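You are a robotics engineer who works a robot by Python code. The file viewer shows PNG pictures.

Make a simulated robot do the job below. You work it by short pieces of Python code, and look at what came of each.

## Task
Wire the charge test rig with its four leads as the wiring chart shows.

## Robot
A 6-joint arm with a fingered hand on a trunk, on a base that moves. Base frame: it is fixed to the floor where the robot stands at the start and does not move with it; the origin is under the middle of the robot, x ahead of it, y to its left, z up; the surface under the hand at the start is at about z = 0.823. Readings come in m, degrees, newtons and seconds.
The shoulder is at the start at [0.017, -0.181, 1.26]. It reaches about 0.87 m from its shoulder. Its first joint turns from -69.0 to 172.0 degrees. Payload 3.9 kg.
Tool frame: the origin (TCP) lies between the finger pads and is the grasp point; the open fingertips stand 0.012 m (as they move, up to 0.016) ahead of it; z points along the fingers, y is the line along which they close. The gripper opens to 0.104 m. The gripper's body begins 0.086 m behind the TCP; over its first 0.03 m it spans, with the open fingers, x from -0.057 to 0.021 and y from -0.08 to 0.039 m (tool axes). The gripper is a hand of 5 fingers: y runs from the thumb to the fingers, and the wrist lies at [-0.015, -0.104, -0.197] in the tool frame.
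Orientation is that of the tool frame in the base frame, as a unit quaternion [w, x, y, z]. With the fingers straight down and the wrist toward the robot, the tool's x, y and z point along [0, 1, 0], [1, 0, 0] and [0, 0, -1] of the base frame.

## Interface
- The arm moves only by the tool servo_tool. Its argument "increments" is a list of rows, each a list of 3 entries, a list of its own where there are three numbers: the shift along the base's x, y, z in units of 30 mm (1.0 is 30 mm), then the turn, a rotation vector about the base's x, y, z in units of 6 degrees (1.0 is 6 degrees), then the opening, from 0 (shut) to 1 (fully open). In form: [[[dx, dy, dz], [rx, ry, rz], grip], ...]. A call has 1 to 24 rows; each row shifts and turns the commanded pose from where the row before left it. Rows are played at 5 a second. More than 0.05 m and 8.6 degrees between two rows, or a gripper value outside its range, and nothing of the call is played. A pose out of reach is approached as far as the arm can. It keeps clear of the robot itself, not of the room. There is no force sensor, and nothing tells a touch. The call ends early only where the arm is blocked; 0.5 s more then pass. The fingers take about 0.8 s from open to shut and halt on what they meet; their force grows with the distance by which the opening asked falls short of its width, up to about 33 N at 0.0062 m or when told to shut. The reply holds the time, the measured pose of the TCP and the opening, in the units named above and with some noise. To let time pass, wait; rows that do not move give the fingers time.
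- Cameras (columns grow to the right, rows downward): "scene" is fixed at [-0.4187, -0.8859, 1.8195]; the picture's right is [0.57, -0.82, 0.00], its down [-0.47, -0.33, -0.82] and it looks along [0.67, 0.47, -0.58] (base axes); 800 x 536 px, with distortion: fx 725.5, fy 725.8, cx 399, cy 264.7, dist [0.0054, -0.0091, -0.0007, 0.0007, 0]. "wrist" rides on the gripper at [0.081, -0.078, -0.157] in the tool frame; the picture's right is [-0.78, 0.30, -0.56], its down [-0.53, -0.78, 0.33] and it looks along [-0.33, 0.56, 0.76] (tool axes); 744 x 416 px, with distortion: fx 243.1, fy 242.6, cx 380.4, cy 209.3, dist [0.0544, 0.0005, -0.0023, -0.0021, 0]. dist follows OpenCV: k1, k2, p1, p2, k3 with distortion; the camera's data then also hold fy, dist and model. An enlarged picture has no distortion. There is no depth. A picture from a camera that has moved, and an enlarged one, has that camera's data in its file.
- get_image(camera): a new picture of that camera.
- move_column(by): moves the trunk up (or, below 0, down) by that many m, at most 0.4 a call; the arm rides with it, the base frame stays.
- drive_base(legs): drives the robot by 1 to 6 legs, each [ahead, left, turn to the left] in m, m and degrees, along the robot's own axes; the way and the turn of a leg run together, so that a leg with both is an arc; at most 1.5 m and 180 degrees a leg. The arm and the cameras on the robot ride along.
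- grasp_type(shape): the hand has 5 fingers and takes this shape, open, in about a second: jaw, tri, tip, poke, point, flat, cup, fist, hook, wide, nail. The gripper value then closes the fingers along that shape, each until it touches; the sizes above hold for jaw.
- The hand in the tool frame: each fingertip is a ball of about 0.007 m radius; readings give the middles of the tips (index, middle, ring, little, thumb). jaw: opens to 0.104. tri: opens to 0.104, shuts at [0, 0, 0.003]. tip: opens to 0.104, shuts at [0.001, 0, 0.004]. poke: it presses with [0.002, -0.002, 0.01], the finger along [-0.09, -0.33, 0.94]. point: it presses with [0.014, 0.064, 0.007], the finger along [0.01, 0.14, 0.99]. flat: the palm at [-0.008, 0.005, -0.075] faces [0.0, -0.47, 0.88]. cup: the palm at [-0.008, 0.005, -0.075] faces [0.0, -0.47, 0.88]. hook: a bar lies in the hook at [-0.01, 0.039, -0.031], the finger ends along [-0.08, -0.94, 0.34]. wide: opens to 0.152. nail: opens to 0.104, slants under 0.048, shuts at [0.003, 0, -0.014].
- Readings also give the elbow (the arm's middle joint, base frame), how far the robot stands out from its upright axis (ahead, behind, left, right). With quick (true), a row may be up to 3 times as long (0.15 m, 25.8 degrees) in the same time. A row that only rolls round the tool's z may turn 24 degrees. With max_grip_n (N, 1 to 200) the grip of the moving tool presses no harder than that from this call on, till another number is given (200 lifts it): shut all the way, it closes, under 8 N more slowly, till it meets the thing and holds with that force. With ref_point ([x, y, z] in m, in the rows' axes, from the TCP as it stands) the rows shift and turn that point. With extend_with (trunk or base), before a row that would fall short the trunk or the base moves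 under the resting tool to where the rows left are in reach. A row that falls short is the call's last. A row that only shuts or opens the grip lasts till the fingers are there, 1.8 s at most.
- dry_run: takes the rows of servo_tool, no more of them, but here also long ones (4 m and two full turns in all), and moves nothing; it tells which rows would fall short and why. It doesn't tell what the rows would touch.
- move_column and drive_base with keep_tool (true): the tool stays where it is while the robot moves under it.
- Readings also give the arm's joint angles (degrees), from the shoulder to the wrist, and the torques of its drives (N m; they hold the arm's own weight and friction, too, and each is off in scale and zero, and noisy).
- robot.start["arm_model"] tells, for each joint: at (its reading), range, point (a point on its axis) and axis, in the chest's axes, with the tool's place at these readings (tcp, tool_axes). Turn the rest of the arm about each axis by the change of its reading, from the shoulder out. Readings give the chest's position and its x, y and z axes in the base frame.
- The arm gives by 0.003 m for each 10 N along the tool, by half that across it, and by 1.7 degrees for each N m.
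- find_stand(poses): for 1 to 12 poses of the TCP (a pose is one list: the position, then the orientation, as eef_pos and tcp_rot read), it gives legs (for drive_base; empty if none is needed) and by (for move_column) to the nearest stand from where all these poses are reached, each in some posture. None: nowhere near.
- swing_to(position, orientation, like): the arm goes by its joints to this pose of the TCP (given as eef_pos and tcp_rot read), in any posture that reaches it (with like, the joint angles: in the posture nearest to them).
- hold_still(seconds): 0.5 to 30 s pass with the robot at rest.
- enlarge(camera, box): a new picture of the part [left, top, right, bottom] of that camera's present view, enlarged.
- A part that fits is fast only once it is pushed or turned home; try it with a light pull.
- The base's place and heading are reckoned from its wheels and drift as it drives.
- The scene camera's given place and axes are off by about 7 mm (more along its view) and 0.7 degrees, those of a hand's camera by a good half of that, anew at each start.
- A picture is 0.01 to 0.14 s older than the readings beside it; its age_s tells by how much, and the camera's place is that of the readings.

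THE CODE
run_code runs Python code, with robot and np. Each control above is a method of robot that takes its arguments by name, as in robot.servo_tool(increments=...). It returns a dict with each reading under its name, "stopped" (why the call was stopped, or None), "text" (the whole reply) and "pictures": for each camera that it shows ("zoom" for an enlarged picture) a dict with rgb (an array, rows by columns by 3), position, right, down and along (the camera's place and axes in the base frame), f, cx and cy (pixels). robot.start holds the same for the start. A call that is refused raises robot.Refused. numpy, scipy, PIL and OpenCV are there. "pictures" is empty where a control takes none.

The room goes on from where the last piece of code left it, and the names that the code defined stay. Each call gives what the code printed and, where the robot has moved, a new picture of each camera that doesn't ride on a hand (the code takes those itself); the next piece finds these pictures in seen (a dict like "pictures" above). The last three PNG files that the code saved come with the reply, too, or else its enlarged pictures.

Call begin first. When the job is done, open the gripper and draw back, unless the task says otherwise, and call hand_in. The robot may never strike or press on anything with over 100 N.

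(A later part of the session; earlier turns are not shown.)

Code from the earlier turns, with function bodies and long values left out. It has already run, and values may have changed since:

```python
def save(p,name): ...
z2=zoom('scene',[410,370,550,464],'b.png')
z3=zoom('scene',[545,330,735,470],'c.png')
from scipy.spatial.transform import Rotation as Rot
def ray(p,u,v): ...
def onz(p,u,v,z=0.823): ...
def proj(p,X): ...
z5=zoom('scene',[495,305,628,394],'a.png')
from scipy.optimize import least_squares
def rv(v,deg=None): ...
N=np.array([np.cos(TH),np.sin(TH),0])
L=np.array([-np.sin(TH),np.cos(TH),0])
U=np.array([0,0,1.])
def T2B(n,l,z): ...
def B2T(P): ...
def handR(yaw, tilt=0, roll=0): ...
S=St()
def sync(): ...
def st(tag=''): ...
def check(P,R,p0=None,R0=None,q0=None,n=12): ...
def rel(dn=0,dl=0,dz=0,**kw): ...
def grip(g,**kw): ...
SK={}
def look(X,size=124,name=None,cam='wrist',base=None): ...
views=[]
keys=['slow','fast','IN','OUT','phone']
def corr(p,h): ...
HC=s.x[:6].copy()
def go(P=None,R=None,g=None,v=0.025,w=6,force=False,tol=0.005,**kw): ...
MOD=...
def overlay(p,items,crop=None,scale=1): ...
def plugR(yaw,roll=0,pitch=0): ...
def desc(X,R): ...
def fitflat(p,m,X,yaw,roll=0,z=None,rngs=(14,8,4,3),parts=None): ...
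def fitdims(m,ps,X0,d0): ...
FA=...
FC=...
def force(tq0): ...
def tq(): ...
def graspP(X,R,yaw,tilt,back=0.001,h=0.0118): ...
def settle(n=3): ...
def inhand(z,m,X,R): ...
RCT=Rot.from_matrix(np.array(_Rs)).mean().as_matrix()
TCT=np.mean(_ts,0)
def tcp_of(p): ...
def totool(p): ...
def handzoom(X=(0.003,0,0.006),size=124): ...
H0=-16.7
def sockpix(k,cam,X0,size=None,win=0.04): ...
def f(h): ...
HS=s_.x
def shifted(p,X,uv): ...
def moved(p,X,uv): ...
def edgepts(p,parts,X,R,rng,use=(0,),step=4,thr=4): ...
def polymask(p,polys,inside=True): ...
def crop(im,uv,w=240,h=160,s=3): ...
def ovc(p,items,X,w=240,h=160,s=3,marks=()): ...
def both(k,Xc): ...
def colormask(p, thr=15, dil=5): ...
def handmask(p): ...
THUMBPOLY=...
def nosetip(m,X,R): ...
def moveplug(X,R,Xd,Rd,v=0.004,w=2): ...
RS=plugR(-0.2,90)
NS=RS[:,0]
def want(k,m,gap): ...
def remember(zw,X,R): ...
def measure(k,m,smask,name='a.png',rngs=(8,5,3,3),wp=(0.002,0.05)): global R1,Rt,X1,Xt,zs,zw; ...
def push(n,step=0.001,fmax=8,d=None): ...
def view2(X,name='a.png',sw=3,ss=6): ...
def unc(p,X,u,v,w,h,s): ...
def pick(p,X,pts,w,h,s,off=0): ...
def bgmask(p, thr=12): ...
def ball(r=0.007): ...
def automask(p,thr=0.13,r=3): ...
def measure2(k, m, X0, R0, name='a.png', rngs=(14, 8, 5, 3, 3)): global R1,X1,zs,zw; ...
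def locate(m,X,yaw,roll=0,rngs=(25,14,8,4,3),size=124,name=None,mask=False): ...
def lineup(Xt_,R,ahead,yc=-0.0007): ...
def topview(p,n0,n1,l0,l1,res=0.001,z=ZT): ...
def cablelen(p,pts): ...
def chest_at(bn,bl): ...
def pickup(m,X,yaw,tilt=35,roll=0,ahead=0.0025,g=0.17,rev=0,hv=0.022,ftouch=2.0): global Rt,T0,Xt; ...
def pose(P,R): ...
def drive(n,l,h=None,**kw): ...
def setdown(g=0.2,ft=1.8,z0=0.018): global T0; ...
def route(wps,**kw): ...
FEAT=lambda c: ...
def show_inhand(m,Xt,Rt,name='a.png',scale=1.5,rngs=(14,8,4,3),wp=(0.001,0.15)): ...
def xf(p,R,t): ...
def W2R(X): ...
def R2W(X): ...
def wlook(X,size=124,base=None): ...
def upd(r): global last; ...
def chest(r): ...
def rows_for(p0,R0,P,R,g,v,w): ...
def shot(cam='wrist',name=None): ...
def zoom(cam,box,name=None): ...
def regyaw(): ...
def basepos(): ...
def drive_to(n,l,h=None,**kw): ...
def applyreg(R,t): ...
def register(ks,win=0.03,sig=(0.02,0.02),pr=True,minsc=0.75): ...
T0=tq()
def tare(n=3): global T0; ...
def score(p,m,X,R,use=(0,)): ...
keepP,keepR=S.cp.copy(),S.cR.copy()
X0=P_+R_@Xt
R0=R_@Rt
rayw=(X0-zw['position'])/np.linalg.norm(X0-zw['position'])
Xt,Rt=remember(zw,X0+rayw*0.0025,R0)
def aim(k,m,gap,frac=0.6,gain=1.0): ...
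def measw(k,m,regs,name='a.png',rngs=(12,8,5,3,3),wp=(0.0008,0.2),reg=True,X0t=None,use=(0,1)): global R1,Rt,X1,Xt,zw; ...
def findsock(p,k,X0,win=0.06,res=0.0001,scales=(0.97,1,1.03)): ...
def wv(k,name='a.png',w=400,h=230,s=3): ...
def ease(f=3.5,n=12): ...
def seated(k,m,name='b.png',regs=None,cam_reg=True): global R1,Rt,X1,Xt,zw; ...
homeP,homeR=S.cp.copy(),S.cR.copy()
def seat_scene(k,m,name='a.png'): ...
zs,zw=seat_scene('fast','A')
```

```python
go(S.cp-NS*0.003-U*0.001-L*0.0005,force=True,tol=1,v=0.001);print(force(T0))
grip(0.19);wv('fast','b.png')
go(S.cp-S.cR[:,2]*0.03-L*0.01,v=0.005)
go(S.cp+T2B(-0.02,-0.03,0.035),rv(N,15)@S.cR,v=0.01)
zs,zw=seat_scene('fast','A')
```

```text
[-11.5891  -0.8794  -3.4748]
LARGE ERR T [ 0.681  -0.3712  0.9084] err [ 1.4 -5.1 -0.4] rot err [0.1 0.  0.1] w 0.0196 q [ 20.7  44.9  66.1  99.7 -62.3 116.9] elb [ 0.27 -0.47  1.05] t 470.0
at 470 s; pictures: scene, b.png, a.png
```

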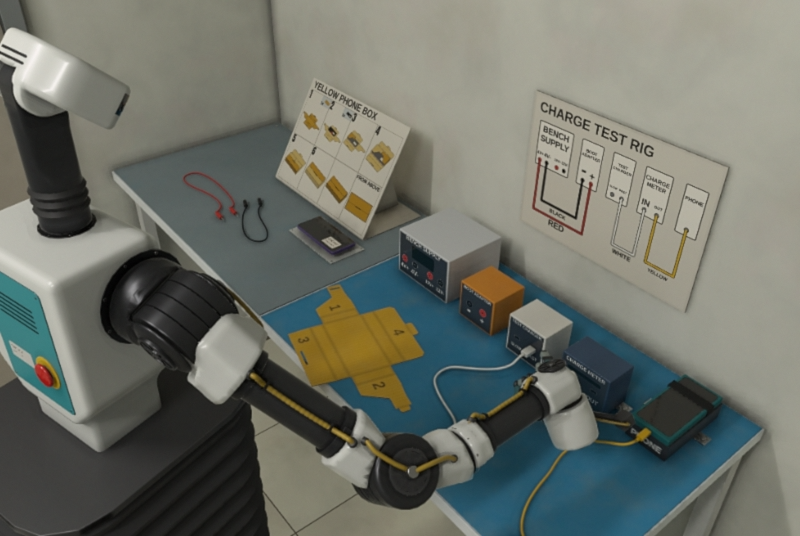

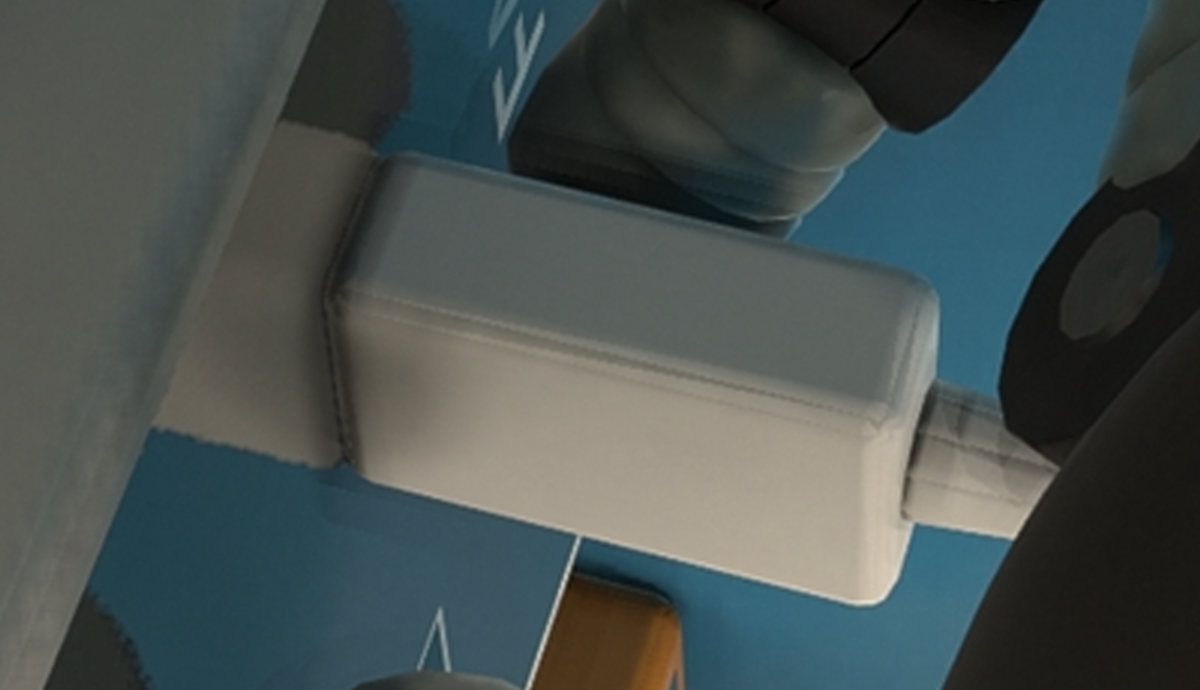

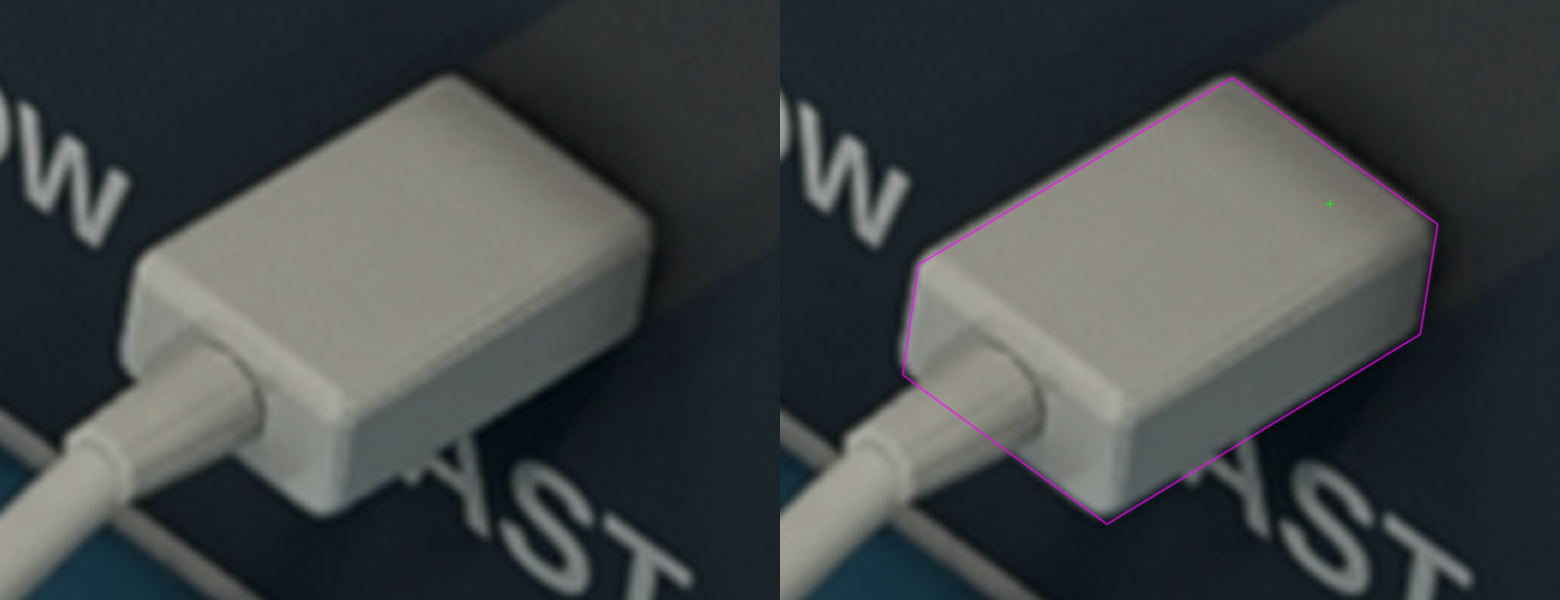

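```python
sync()
route([(0.63,-0.39,0.94,0,35,80),(0.59,-0.39,0.94,0,35,40),(0.56,-0.39,0.92,0,35,0)]);st()
z=look(T2B(0.515,-0.35,0.83),200,'a.png')
for t in (30,35,40):print(t,check(T2B(0.515,-0.35,0.86),handR(H0-27,t)),check(T2B(0.515,-0.35,0.835),handR(H0-27,t)))
```

```text
T [ 0.5627 -0.3879  0.9213] err [2.7 2.1 1.3] rot err [-0.1  0.1  0.4] w 0.0196 q [  8.5  11.3 106.5 -34.1 -92.6 110.3] elb [ 0.18 -0.32  0.94] t 476.5
30 (np.True_, array([  14.,   -1.,    0.,   90.,  -49., -106.,  131.]), np.float64(0.939)) (np.True_, array([  13.,   -1.,    0.,   87.,  -48., -103.,  135.]), np.float64(0.938))
35 (np.True_, array([  12.,   -2.,    0.,   90.,  -52., -102.,  135.]), np.float64(0.937)) (np.True_, array([ 11.,  -2.,   0.,  87., -52., -99., 139.]), np.float64(0.936))
40 (np.True_, array([ 10.,  -3.,   0.,  90., -56., -97., 139.]), np.float64(0.935)) (np.True_, array([  9.,  -3.,   0.,  87., -56., -95., 143.]), np.float64(0.934))
at 477 s; pictures: scene, a.png
```

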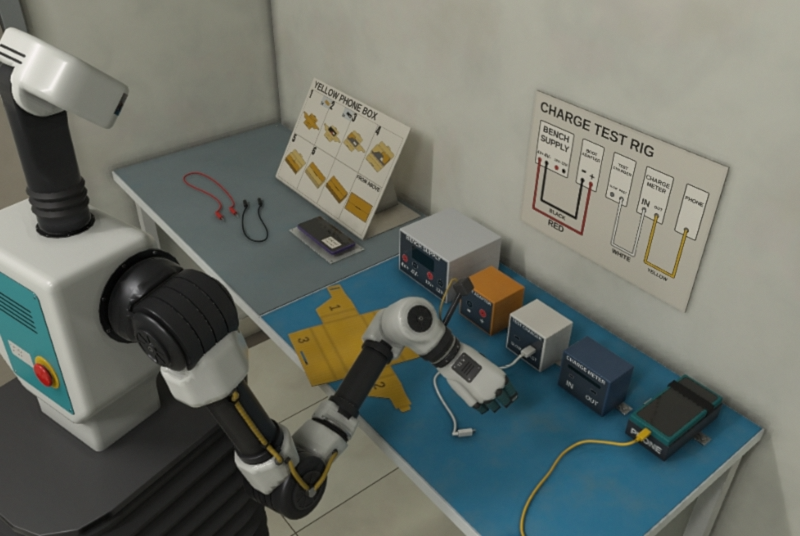

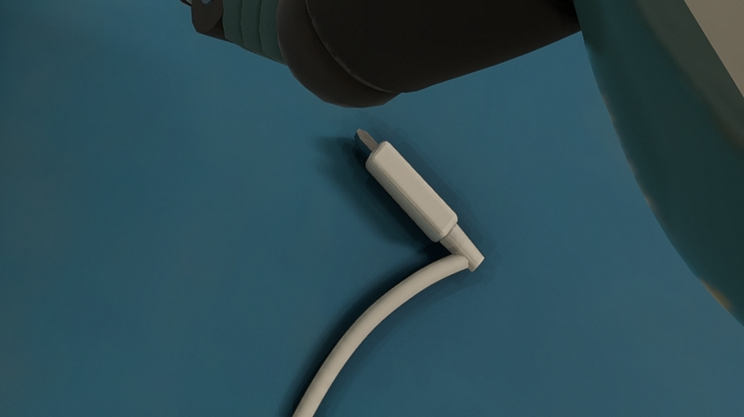

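```python
WC,RWC,yWC,med,_=fitflat(z,'C',onz(z,412,191,0.83),-30,rngs=(14,8,4,3));print(desc(WC,RWC),med)
def dry(P,R):
    r=robot.dry_run(increments=rows_for(S.cp,S.cR,P,R,S.g,0.05,8));t=r['text'].split('\n')[0];print(t);return 'short' not in t
P,Rh=graspP(WC,RWC,yWC,35)
if not dry(P,Rh): drive(0.0,-0.02)
WC,RWC,yWC=pickup('C',WC,yWC,tilt=35,ahead=0.003,g=0.15,hv=0.012)
```

```text
T [ 0.5072 -0.3583  0.8301] yaw -29.9 up -0.0 roll 0.0 0.2540562434193945
every row is in reach
hover T [ 0.5074 -0.3587  0.8301] yaw -29.7 up -0.0 roll 0.0 0.14
low T [ 0.5069 -0.3597  0.8301] yaw -29.6 up -0.0 roll 0.0 0.57 corr [ 0.7 -0.5  0. ]
touch 10.4 10.6 [-0.8  1.3  2.8]
final [ 0.7 -2.   7.5] left [-0.1  1.5  0. ] 0.64
at 485 s; pictures: scene, c.png, a.png
```

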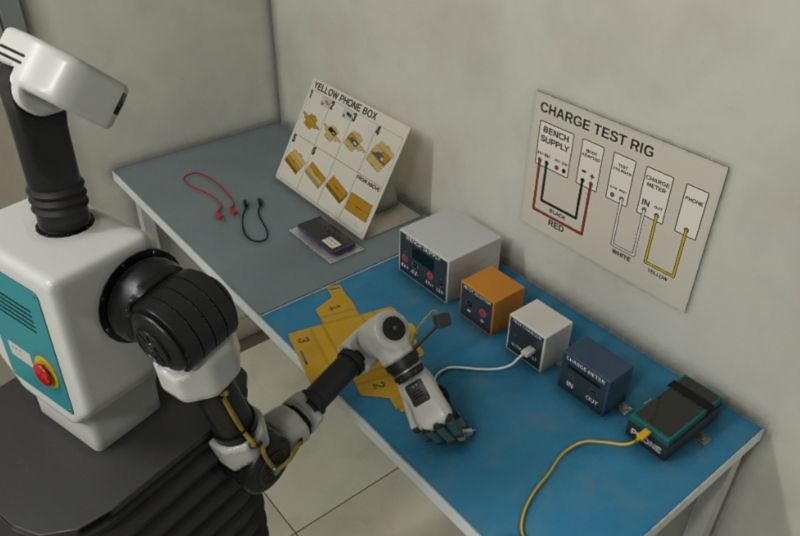

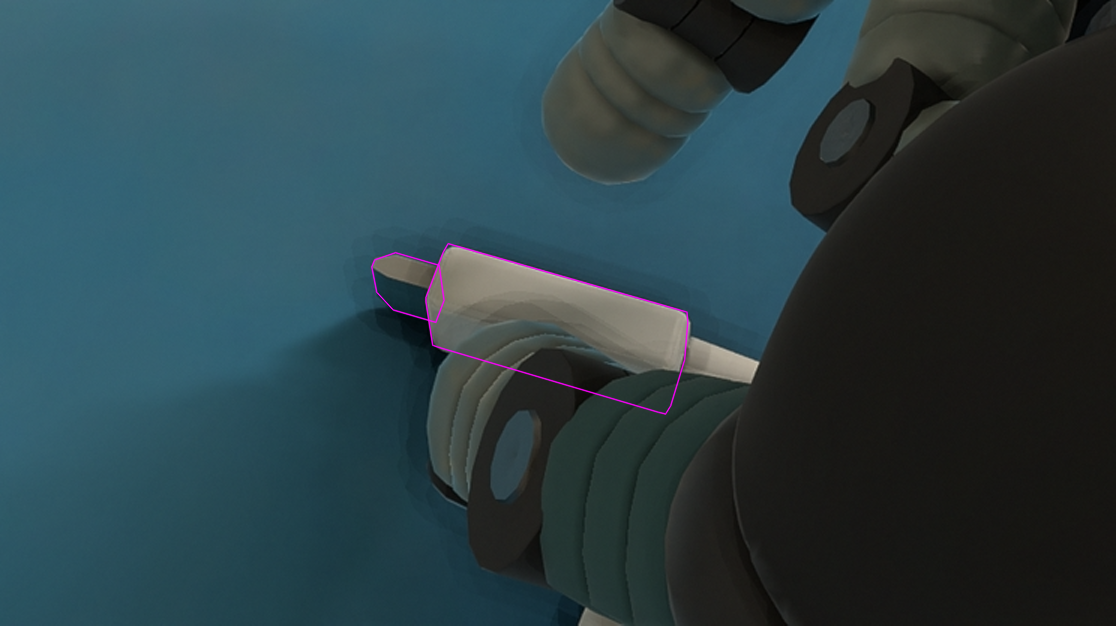

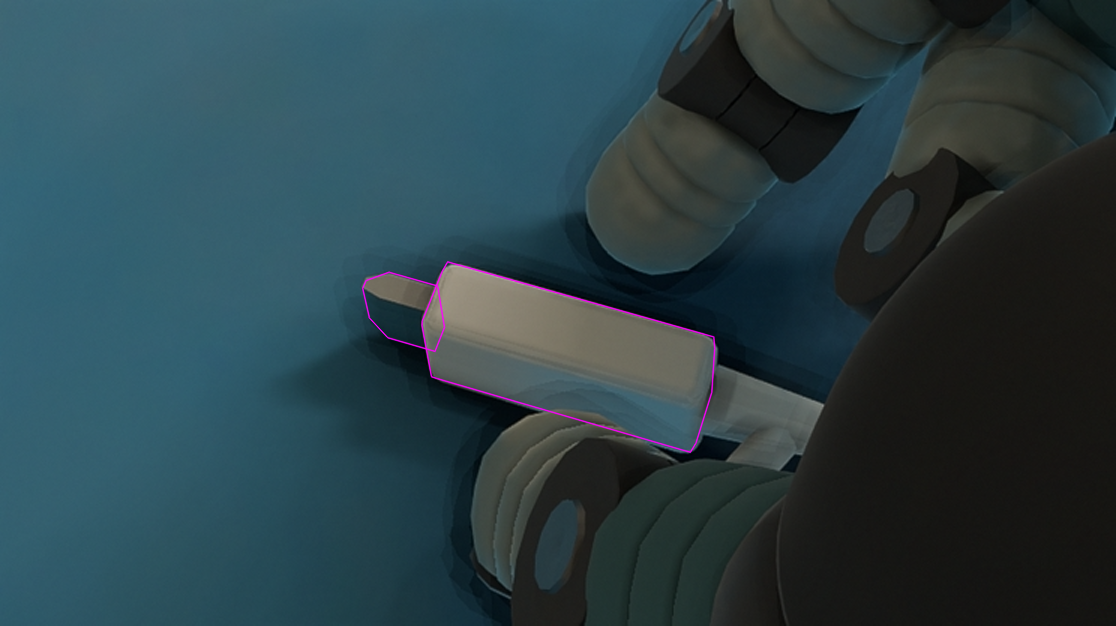

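```python
grip(0.0,max_grip_n=6);grip(0.0,max_grip_n=14);rel(dz=0.03,v=0.006)
Xt,Rt=show_inhand('C',Xt,Rt,'a.png')
route([(0.56,-0.34,0.89,-10,35,10),(0.61,-0.31,0.90,0,35,50),(0.63,-0.305,0.90,0,35,88)],v=0.012,w=4)
drive(0.015,-0.21);st()
register(['fast','IN','OUT','slow'],win=0.05)
go(T2B(0.645,-0.403,0.90),handR(H0,35,88),v=0.01)
register(['IN','OUT','slow','phone'],win=0.03)
Xt,Rt=show_inhand('C',Xt,Rt,'b.png')
```

```text
fit n 59 median px 0.79
in tool [ 0.7467 -2.3606  6.9266] T [ 0.507  -0.3574  0.8605] yaw -26.4 up 0.6 roll 3.7 0.0009 [0.0012, 0.007, 0.0039] [0.0002, -0.0101, 0.0031]
base (array([ 0.0208, -0.2118]), np.float64(-0.38850281941921394)) 497.2
 T [ 0.6387 -0.3979  0.9011] err [0. 0. 0.] rot err [0. 0. 0.] w 0.0031 q [  7.   42.1  94.7  73.9 -57.6 136.8] elb [ 0.22 -0.57  1.02] t 498.0
miss fast 0.4
reg ['IN', 'OUT', 'slow'] step [ 1.5  1.9 -1.2] [-0.03  0.04 -0.09] res [0.33 0.27 0.05]
reg ['IN', 'OUT', 'slow'] step [-0.3  0.1  0.4] [ 0.01 -0.01  0.06] res [0.27 0.21 0.04]
fit n 60 median px 0.97
in tool [ 2.1171 -3.3404  4.8789] T [ 0.6493 -0.401   0.9028] yaw 0.5 up 0.8 roll 89.3 0.0031 [0.0021, 0.0072, 0.0035] [0.0014, -0.0102, 0.0032]
at 499 s; pictures: scene, a.png, b.png
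```

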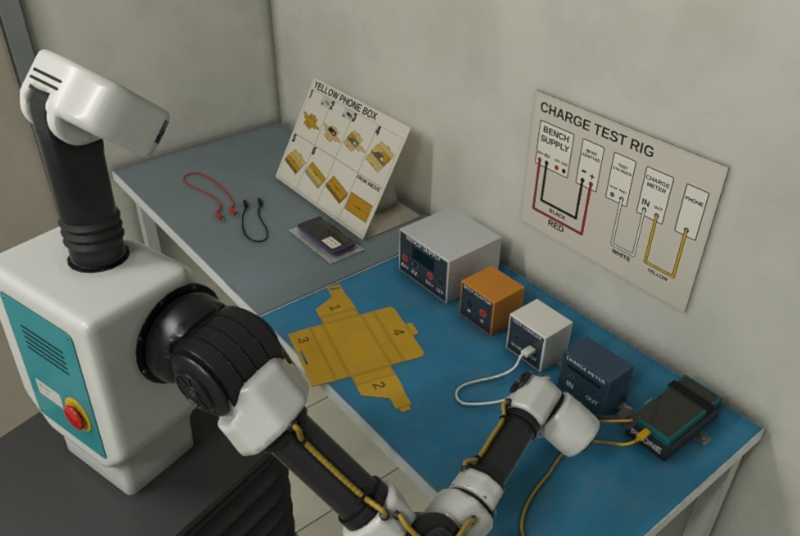

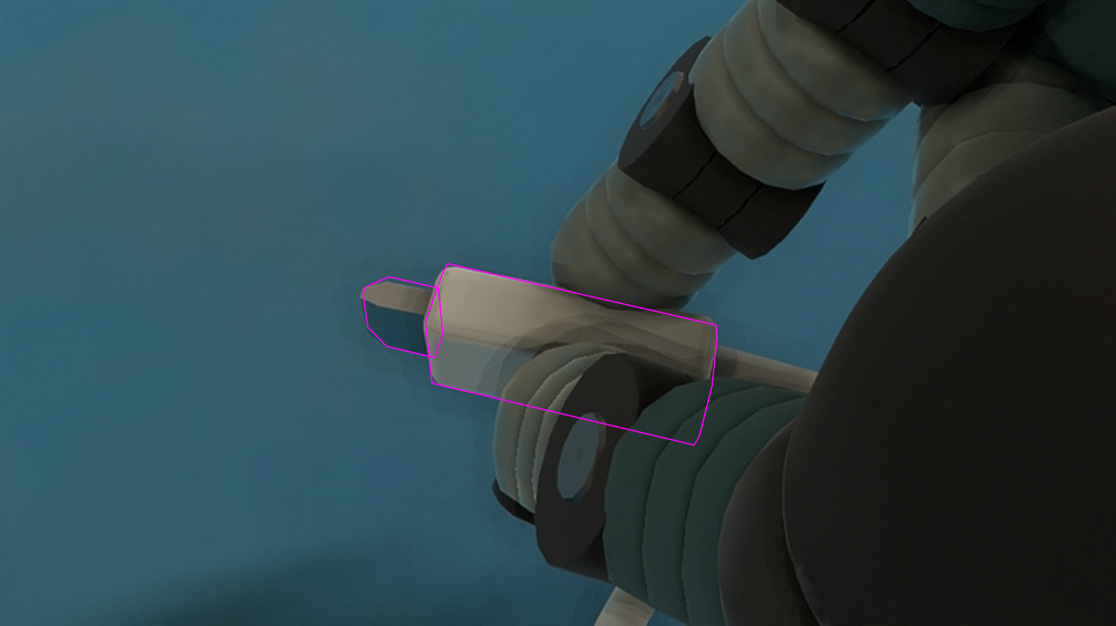

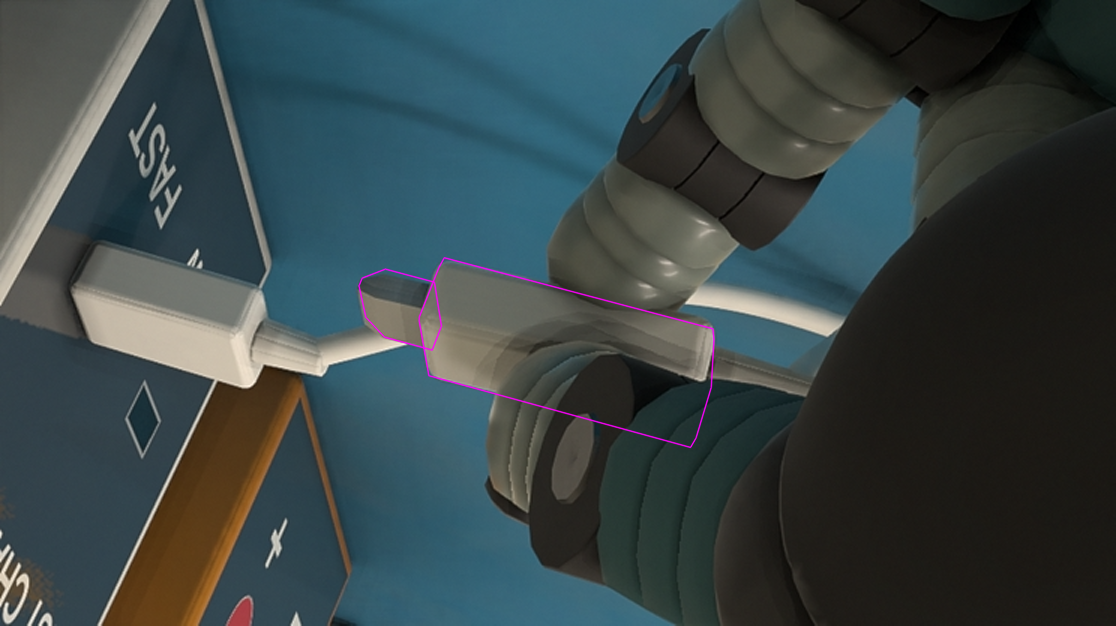

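```python
def rangecheck(m,regs,l,shifts=(0.001,0.0025,0.004),name='a.png'):
    global zw,zs,X0,R0,rayw,keepR
    keepR=S.cR.copy()
    go(T2B(0.645,l,0.935),rv(N,25)@keepR,v=0.008,w=3)
    register(regs,sig=(0.003,0.004))
    X0=S.p+S.R@Xt;zw=look(X0,124);zs=look(X0,133,cam='scene');P_,R_=tcp_of(zw);X0=P_+R_@Xt;R0=R_@Rt
    rayw=(X0-zw['position'])/np.linalg.norm(X0-zw['position'])
    ims=[ovc(zs,[(m,X0+rayw*s_,R0)],X0,w=150,h=112,s=4) for s_ in shifts]
    save(np.hstack(ims),name);save(ovc(zw,[(m,X0,R0)],X0,w=400,h=250,s=2),'b.png')
rangecheck('C',['IN','OUT','slow'],-0.403)
```

```text
miss slow 0.73
reg ['IN', 'OUT'] step [ 0.8 -0.  -1. ] [-0.04  0.03 -0.05] res [0.37 0.28]
at 501 s; pictures: scene, a.png, b.png
```

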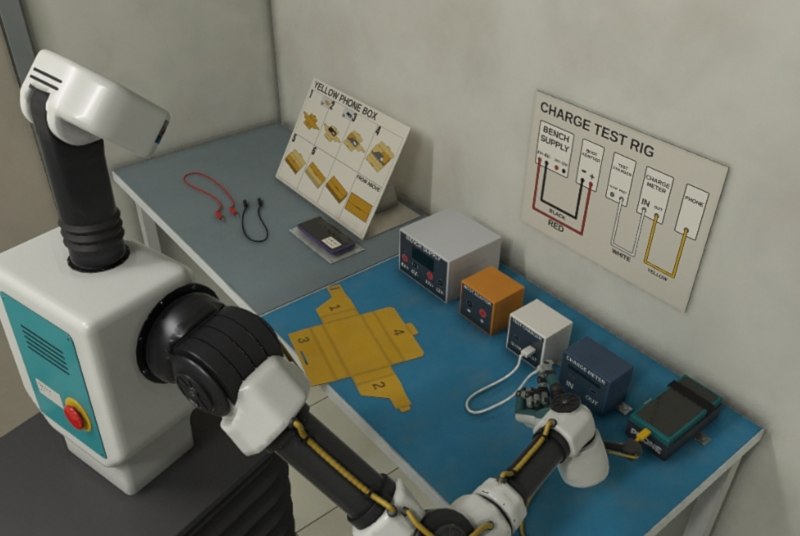

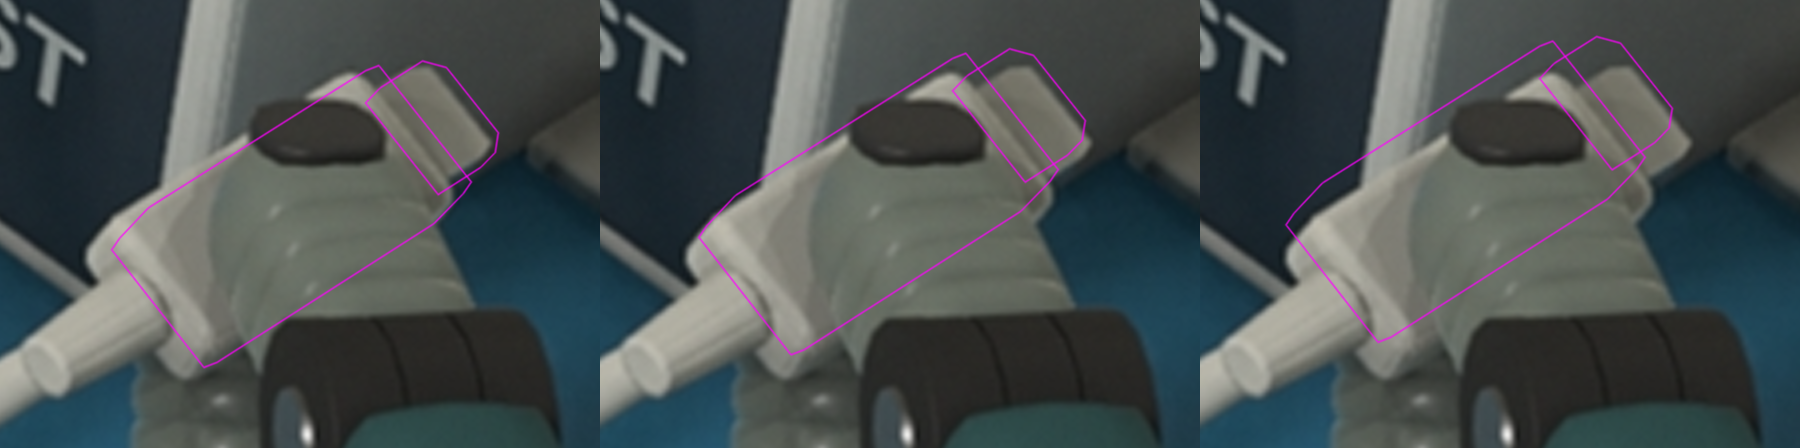

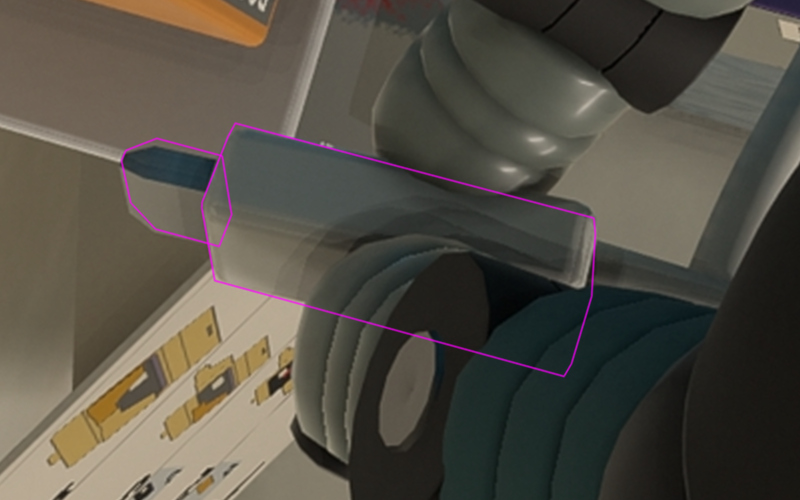

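```python
ob2=[]
for i,v in enumerate(views):
    for k,z_ in v['z'].items():
        zc=corr(z_,HC);sc,uv,s_,X=findsock(zc,k,SK[k],win=0.03)
        if sc>0.8:ob2.append((i,k,z_,uv))
nv=len(views)
def res2(x):
    h=x[:6];Ps=x[6:21].reshape(-1,3);V=x[21:].reshape(-1,6);out=[]
    for i,k,z_,uv in ob2:
        o,d=ray(corr(z_,h),*uv);Rv=rv(V[i,3:]+1e-12);o=views[i]['tp']+Rv@(o-views[i]['tp'])+V[i,:3];d=Rv@d
        e=Ps[keys.index(k)]-o;out.append((e-d*(e@d))/0.00008)
    return np.r_[np.concatenate(out),h[:3]/0.005,h[3:]/0.008,(V[:,:3]/0.0008).ravel(),(V[:,3:]/0.002).ravel()]
s2=least_squares(res2,np.r_[HC,np.concatenate([SK[k] for k in keys]),np.zeros(nv*6)],x_scale=0.001)
print(len(ob2),'rms',np.sqrt((s2.fun[:3*len(ob2)]**2).mean()*1.5)*0.08,'h',s2.x[:3]*1000,np.degrees(s2.x[3:6]),'old',HC[:3]*1000,np.degrees(HC[3:]))
for j,k in enumerate(keys):print(k,B2T(s2.x[6+3*j:9+3*j]),(B2T(s2.x[6+3*j:9+3*j]-SK[k])*1000).round(2))
```

```text
42 rms 0.013746395012209731 h [ 1.6074  1.8354 -1.644 ] [-0.1254 -0.198   0.3136] old [ 1.8401  2.2686 -0.7505] [-0.062  -0.2691  0.4212]
slow [ 0.7325 -0.2622  0.8686] [-1.32  0.58  1.83]
fast [ 0.7326 -0.3042  0.8685] [-1.28  0.73  1.73]
IN [ 0.7326 -0.4018  0.8687] [-0.79  0.87  1.05]
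OUT [ 0.7326 -0.4536  0.8688] [-0.11  0.34  0.31]
phone [ 0.7326 -0.572   0.8689] [-0.21  0.42  0.58]
at 501 s; pictures: none, as the robot has not moved
```

```python
Xc_=RCT.T@(Xt-TCT);Rc_=RCT.T@Rt;TH_=(THUMBPOLY-TCT)@RCT
HC=s2.x[:6].copy()
for j,k in enumerate(keys):SK[k]=s2.x[6+3*j:9+3*j].copy()
_Rs=[];_ts=[]
for v in views:
    p=corr(v['p'],HC);Rc=np.stack([p['right'],p['down'],p['along']],1);_Rs.append(v['tR'].T@Rc);_ts.append(v['tR'].T@(p['position']-v['tp']))
RCT=Rot.from_matrix(np.array(_Rs)).mean().as_matrix();TCT=np.mean(_ts,0);print(TCT)
Xt=RCT@Xc_+TCT;Rt=RCT@Rc_;THUMBPOLY=TH_@RCT.T+TCT;S0w=totool(shot('wrist'))
ZT=ZT0=0.824
sobs=[]
for k,p in [('slow',z5),('fast',z5),('IN',z3),('OUT',z3),('phone',z3)]:
    sc,uv,s_,X=findsock(corr(p,HS),k,SK[k],win=0.03);sobs.append((p,uv,SK[k],1))
FEAT=lambda c:c[...,0]-c[...,2]
for m,F,uv,uw in [('A',FA,(150,320),[(455,155),(463,270)]),('C',FC,(125,230),[(281,292),(282,143)])]:
    zc=corr(z2,HS);X,R,yw,med,_=fitflat(zc,m,onz(zc,*uv,0.83),146)
    sobs.append((z2,proj(zc,X),(F[0][0]+F[1][0])/2-U*0.0005,0.3))
FEAT=lambda c:c[...,0]
def f(h):
    out=[]
    for p,uv,X,w_ in sobs:
        o,d=ray(corr(p,h),*uv);e=X-o;out.append((e-d*(e@d))*1000*w_)
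    return np.r_[np.concatenate(out),h[:3]/0.007*0.15,h[3:]/0.01*0.15]
s_=least_squares(f,HS,x_scale=0.001);HS=s_.x;print(HS[:3]*1000,np.degrees(HS[3:]),np.linalg.norm(s_.fun[:-6].reshape(-1,3),axis=1))
RS=plugR(0,90);NS=N.copy()
register(['IN','OUT','slow'],sig=(0.003,0.004),minsc=0.7)
X0=S.p+S.R@Xt;zw=look(X0,124);zs=look(X0,133,cam='scene');P_,R_=tcp_of(zw);X0=P_+R_@Xt;R0=R_@Rt
rayw=(X0-zw['position'])/np.linalg.norm(X0-zw['position'])
save(np.hstack([ovc(zs,[('C',X0+rayw*s_,R0)],X0,w=150,h=112,s=4) for s_ in (0.0005,0.0015,0.0025)]),'a.png');print(Xt*1000)
```

```text
[ 0.0791 -0.0799 -0.1593]
[4.6942 8.3047 2.0499] [ 0.2785  0.2321 -0.4973] [0.0807 0.0445 0.0912 0.035  0.0489 0.0399 0.1444]
reg ['IN', 'OUT', 'slow'] step [-1.8 -0.6  1.3] [-0.01 -0.03  0.06] res [0.06 0.07 0.08]
[ 2.4781 -3.6732  4.0691]
at 501 s; pictures: a.png
```

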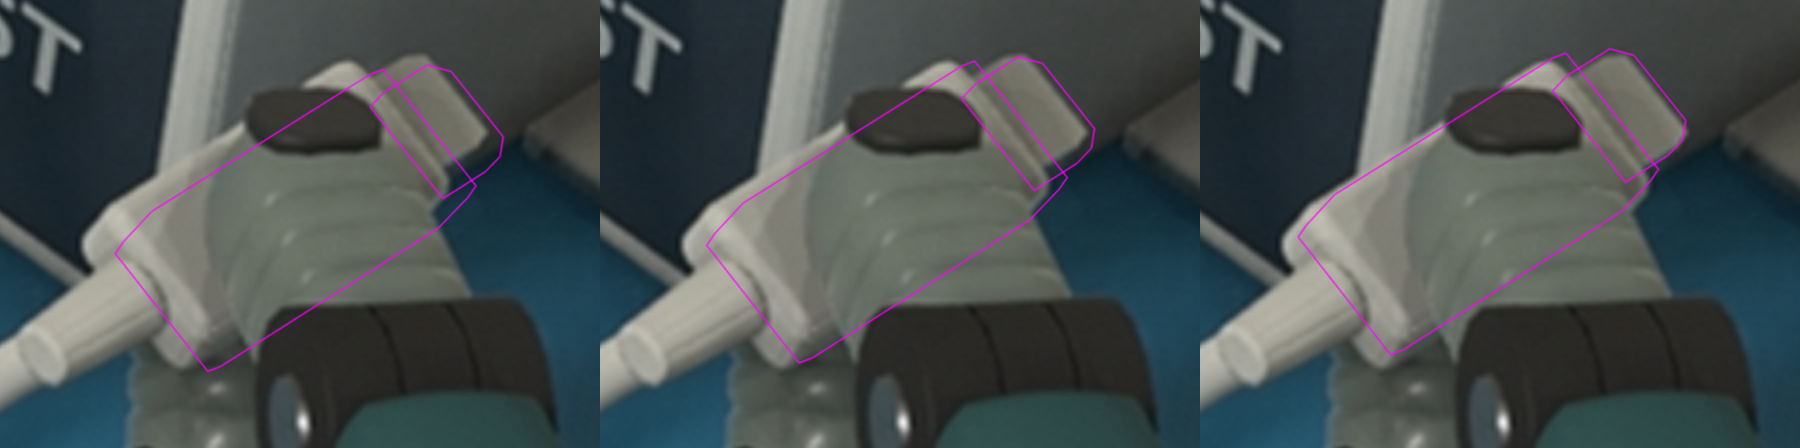

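```python
Xt,Rt=remember(zw,X0+rayw*0.0024,R0);print(Xt*1000)
go(T2B(0.655,-0.403,0.895),keepR,v=0.008,w=3);tare(2)
moveplug(S.p+S.R@Xt,S.R@Rt,want('IN','C',0.02),RS,v=0.005);print(force(T0))
RG_=['IN','OUT','slow']
measw('IN','C',RG_,'a.png')
aim('IN','C',0.007,0.8);measw('IN','C',RG_,'b.png')
```

```text
[ 1.5387 -2.739   6.0704]
[-2.1824 -1.2582 -0.7233]
miss slow 0.69
reg ['IN', 'OUT'] step [ 0.2 -0.1  0.5] [ 0.07 -0.02 -0.02] res [0.04 0.04]
range fit - prior -1.7
T [ 0.6924 -0.4023  0.8693] yaw -0.8 up -1.7 roll 87.1 | nose - socket [-20.93  -0.78   0.05] | in tool [ 1.7 -2.6  6.1] [0.0007, 0.0074, 0.0044] [0.0015, -0.01, 0.0031]
miss slow 0.68
reg ['IN', 'OUT'] step [-0.9  1.1  0.4] [ 0.01 -0.01 -0.03] res [0.09 0.08]
range fit - prior 0.9
T [ 0.7061 -0.4025  0.8683] yaw -2.5 up 3.2 roll 85.8 | nose - socket [-7.31 -1.48  0.68] | in tool [ 1.3 -2.6  5.9] [0.0007, 0.0074, 0.0044] [0.0002, -0.0105, 0.0036]
at 508 s; pictures: scene, a.png, b.png
```

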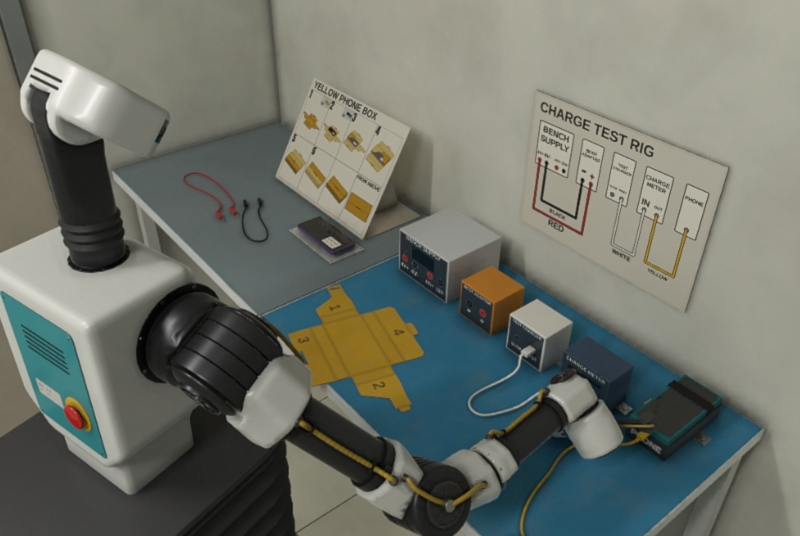

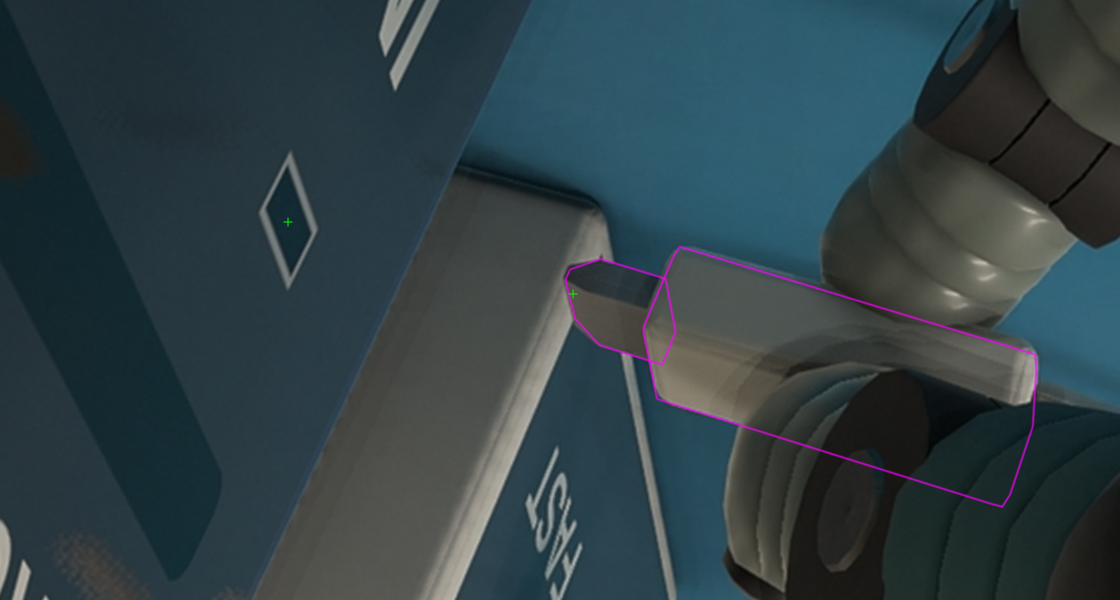

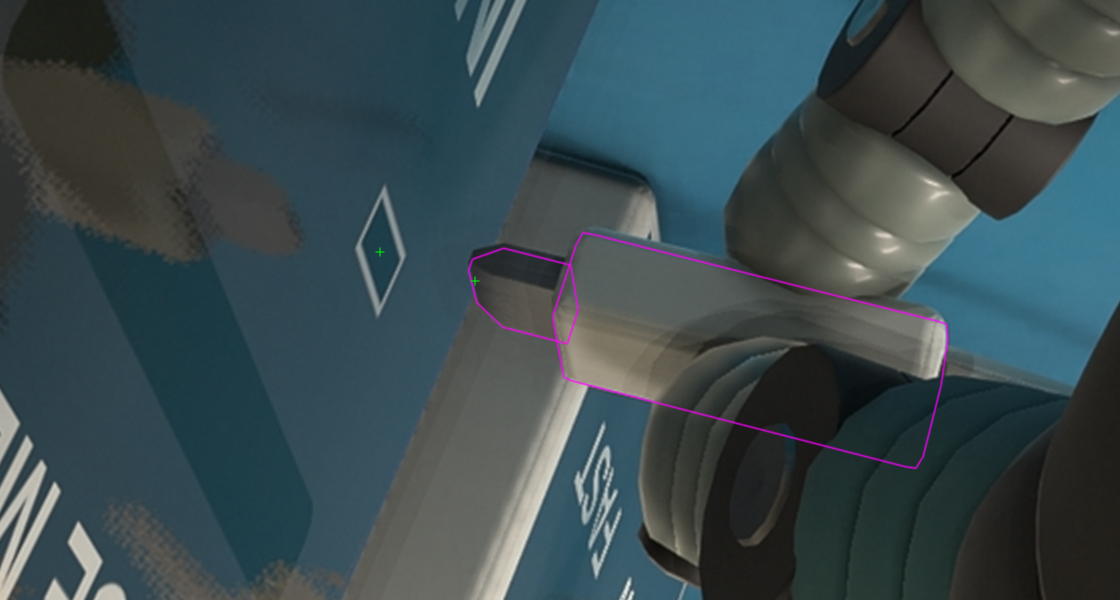

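```python
import inspect
names=[k for k,v in globals().items() if callable(v) and getattr(v,'__module__',None) in (None,'__main__',globals().get('__name__')) and not k.startswith('_')]
print(names)
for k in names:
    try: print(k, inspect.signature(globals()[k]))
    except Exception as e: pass
st()
```

```text
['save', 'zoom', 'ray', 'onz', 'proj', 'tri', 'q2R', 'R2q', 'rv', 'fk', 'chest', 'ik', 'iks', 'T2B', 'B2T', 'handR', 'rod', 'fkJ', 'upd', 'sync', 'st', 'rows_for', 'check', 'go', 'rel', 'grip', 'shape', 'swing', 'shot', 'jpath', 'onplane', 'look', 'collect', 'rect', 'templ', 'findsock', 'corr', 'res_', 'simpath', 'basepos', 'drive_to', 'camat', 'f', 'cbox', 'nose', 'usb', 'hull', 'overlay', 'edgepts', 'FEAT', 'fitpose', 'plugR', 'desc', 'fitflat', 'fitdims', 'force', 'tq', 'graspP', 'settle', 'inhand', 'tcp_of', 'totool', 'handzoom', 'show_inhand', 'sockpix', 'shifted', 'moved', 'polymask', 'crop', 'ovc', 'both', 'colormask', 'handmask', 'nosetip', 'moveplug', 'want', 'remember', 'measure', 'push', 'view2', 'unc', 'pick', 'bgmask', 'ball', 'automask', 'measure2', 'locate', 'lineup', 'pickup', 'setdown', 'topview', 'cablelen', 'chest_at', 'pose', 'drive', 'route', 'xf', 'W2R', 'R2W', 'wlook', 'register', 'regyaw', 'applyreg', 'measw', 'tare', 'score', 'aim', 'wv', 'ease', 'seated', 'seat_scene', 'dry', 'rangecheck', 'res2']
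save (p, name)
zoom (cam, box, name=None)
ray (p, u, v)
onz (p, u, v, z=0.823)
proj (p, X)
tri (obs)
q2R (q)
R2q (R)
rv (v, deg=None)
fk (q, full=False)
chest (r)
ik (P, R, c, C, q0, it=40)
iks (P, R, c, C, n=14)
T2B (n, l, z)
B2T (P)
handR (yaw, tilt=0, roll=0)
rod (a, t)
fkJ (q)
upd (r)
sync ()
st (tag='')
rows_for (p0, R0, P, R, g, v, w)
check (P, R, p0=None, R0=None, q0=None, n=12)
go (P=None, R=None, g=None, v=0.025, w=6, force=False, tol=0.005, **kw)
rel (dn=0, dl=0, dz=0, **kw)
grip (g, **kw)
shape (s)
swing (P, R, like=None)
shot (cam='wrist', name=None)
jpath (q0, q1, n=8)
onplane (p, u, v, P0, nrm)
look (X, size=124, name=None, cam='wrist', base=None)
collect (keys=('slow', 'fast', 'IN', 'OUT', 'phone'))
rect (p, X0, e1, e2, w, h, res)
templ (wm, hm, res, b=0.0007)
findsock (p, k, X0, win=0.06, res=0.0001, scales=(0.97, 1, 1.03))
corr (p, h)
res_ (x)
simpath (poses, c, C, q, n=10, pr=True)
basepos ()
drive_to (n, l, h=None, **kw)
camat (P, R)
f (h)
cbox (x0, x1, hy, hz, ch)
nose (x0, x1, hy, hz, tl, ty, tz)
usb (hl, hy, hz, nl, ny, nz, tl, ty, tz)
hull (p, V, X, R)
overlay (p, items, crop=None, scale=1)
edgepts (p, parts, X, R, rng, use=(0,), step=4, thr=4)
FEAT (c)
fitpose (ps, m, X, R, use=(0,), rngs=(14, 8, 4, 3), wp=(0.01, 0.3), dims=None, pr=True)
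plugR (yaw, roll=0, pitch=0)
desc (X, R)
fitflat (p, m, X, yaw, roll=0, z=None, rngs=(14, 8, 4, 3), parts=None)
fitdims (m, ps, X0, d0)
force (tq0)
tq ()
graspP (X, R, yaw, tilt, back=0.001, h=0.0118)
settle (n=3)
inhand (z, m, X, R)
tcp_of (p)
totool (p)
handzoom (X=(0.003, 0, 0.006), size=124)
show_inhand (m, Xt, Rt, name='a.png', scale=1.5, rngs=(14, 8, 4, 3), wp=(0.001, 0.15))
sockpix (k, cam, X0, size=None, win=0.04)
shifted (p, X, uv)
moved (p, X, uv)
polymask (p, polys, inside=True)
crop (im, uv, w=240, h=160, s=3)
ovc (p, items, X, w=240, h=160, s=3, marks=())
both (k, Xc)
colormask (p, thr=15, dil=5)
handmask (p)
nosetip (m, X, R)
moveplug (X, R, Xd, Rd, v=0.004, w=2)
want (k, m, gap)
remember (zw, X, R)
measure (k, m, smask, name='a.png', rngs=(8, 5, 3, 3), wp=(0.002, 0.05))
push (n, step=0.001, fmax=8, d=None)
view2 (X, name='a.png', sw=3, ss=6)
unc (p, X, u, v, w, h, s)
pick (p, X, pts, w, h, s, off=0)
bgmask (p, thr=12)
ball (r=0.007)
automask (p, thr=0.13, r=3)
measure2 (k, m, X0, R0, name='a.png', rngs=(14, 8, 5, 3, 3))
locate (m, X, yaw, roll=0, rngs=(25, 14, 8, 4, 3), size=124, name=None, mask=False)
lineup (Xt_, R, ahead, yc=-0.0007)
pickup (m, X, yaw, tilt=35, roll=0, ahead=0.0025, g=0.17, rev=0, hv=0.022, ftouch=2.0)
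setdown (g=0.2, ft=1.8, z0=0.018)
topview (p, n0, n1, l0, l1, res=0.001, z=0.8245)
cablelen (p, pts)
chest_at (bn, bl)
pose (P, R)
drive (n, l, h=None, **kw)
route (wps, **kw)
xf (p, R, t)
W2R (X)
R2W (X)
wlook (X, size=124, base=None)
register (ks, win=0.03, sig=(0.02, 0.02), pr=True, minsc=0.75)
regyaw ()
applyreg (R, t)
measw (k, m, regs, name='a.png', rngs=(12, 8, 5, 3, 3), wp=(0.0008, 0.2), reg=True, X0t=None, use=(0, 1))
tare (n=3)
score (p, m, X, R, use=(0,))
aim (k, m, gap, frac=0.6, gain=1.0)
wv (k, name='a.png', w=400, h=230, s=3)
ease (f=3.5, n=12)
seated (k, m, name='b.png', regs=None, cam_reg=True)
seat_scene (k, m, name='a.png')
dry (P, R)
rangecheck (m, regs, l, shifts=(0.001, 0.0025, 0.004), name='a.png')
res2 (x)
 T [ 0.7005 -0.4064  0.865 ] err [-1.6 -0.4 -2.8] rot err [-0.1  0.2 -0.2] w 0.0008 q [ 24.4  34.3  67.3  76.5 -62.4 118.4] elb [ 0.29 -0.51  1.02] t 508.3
at 508 s; pictures: none, as the robot has not moved
```

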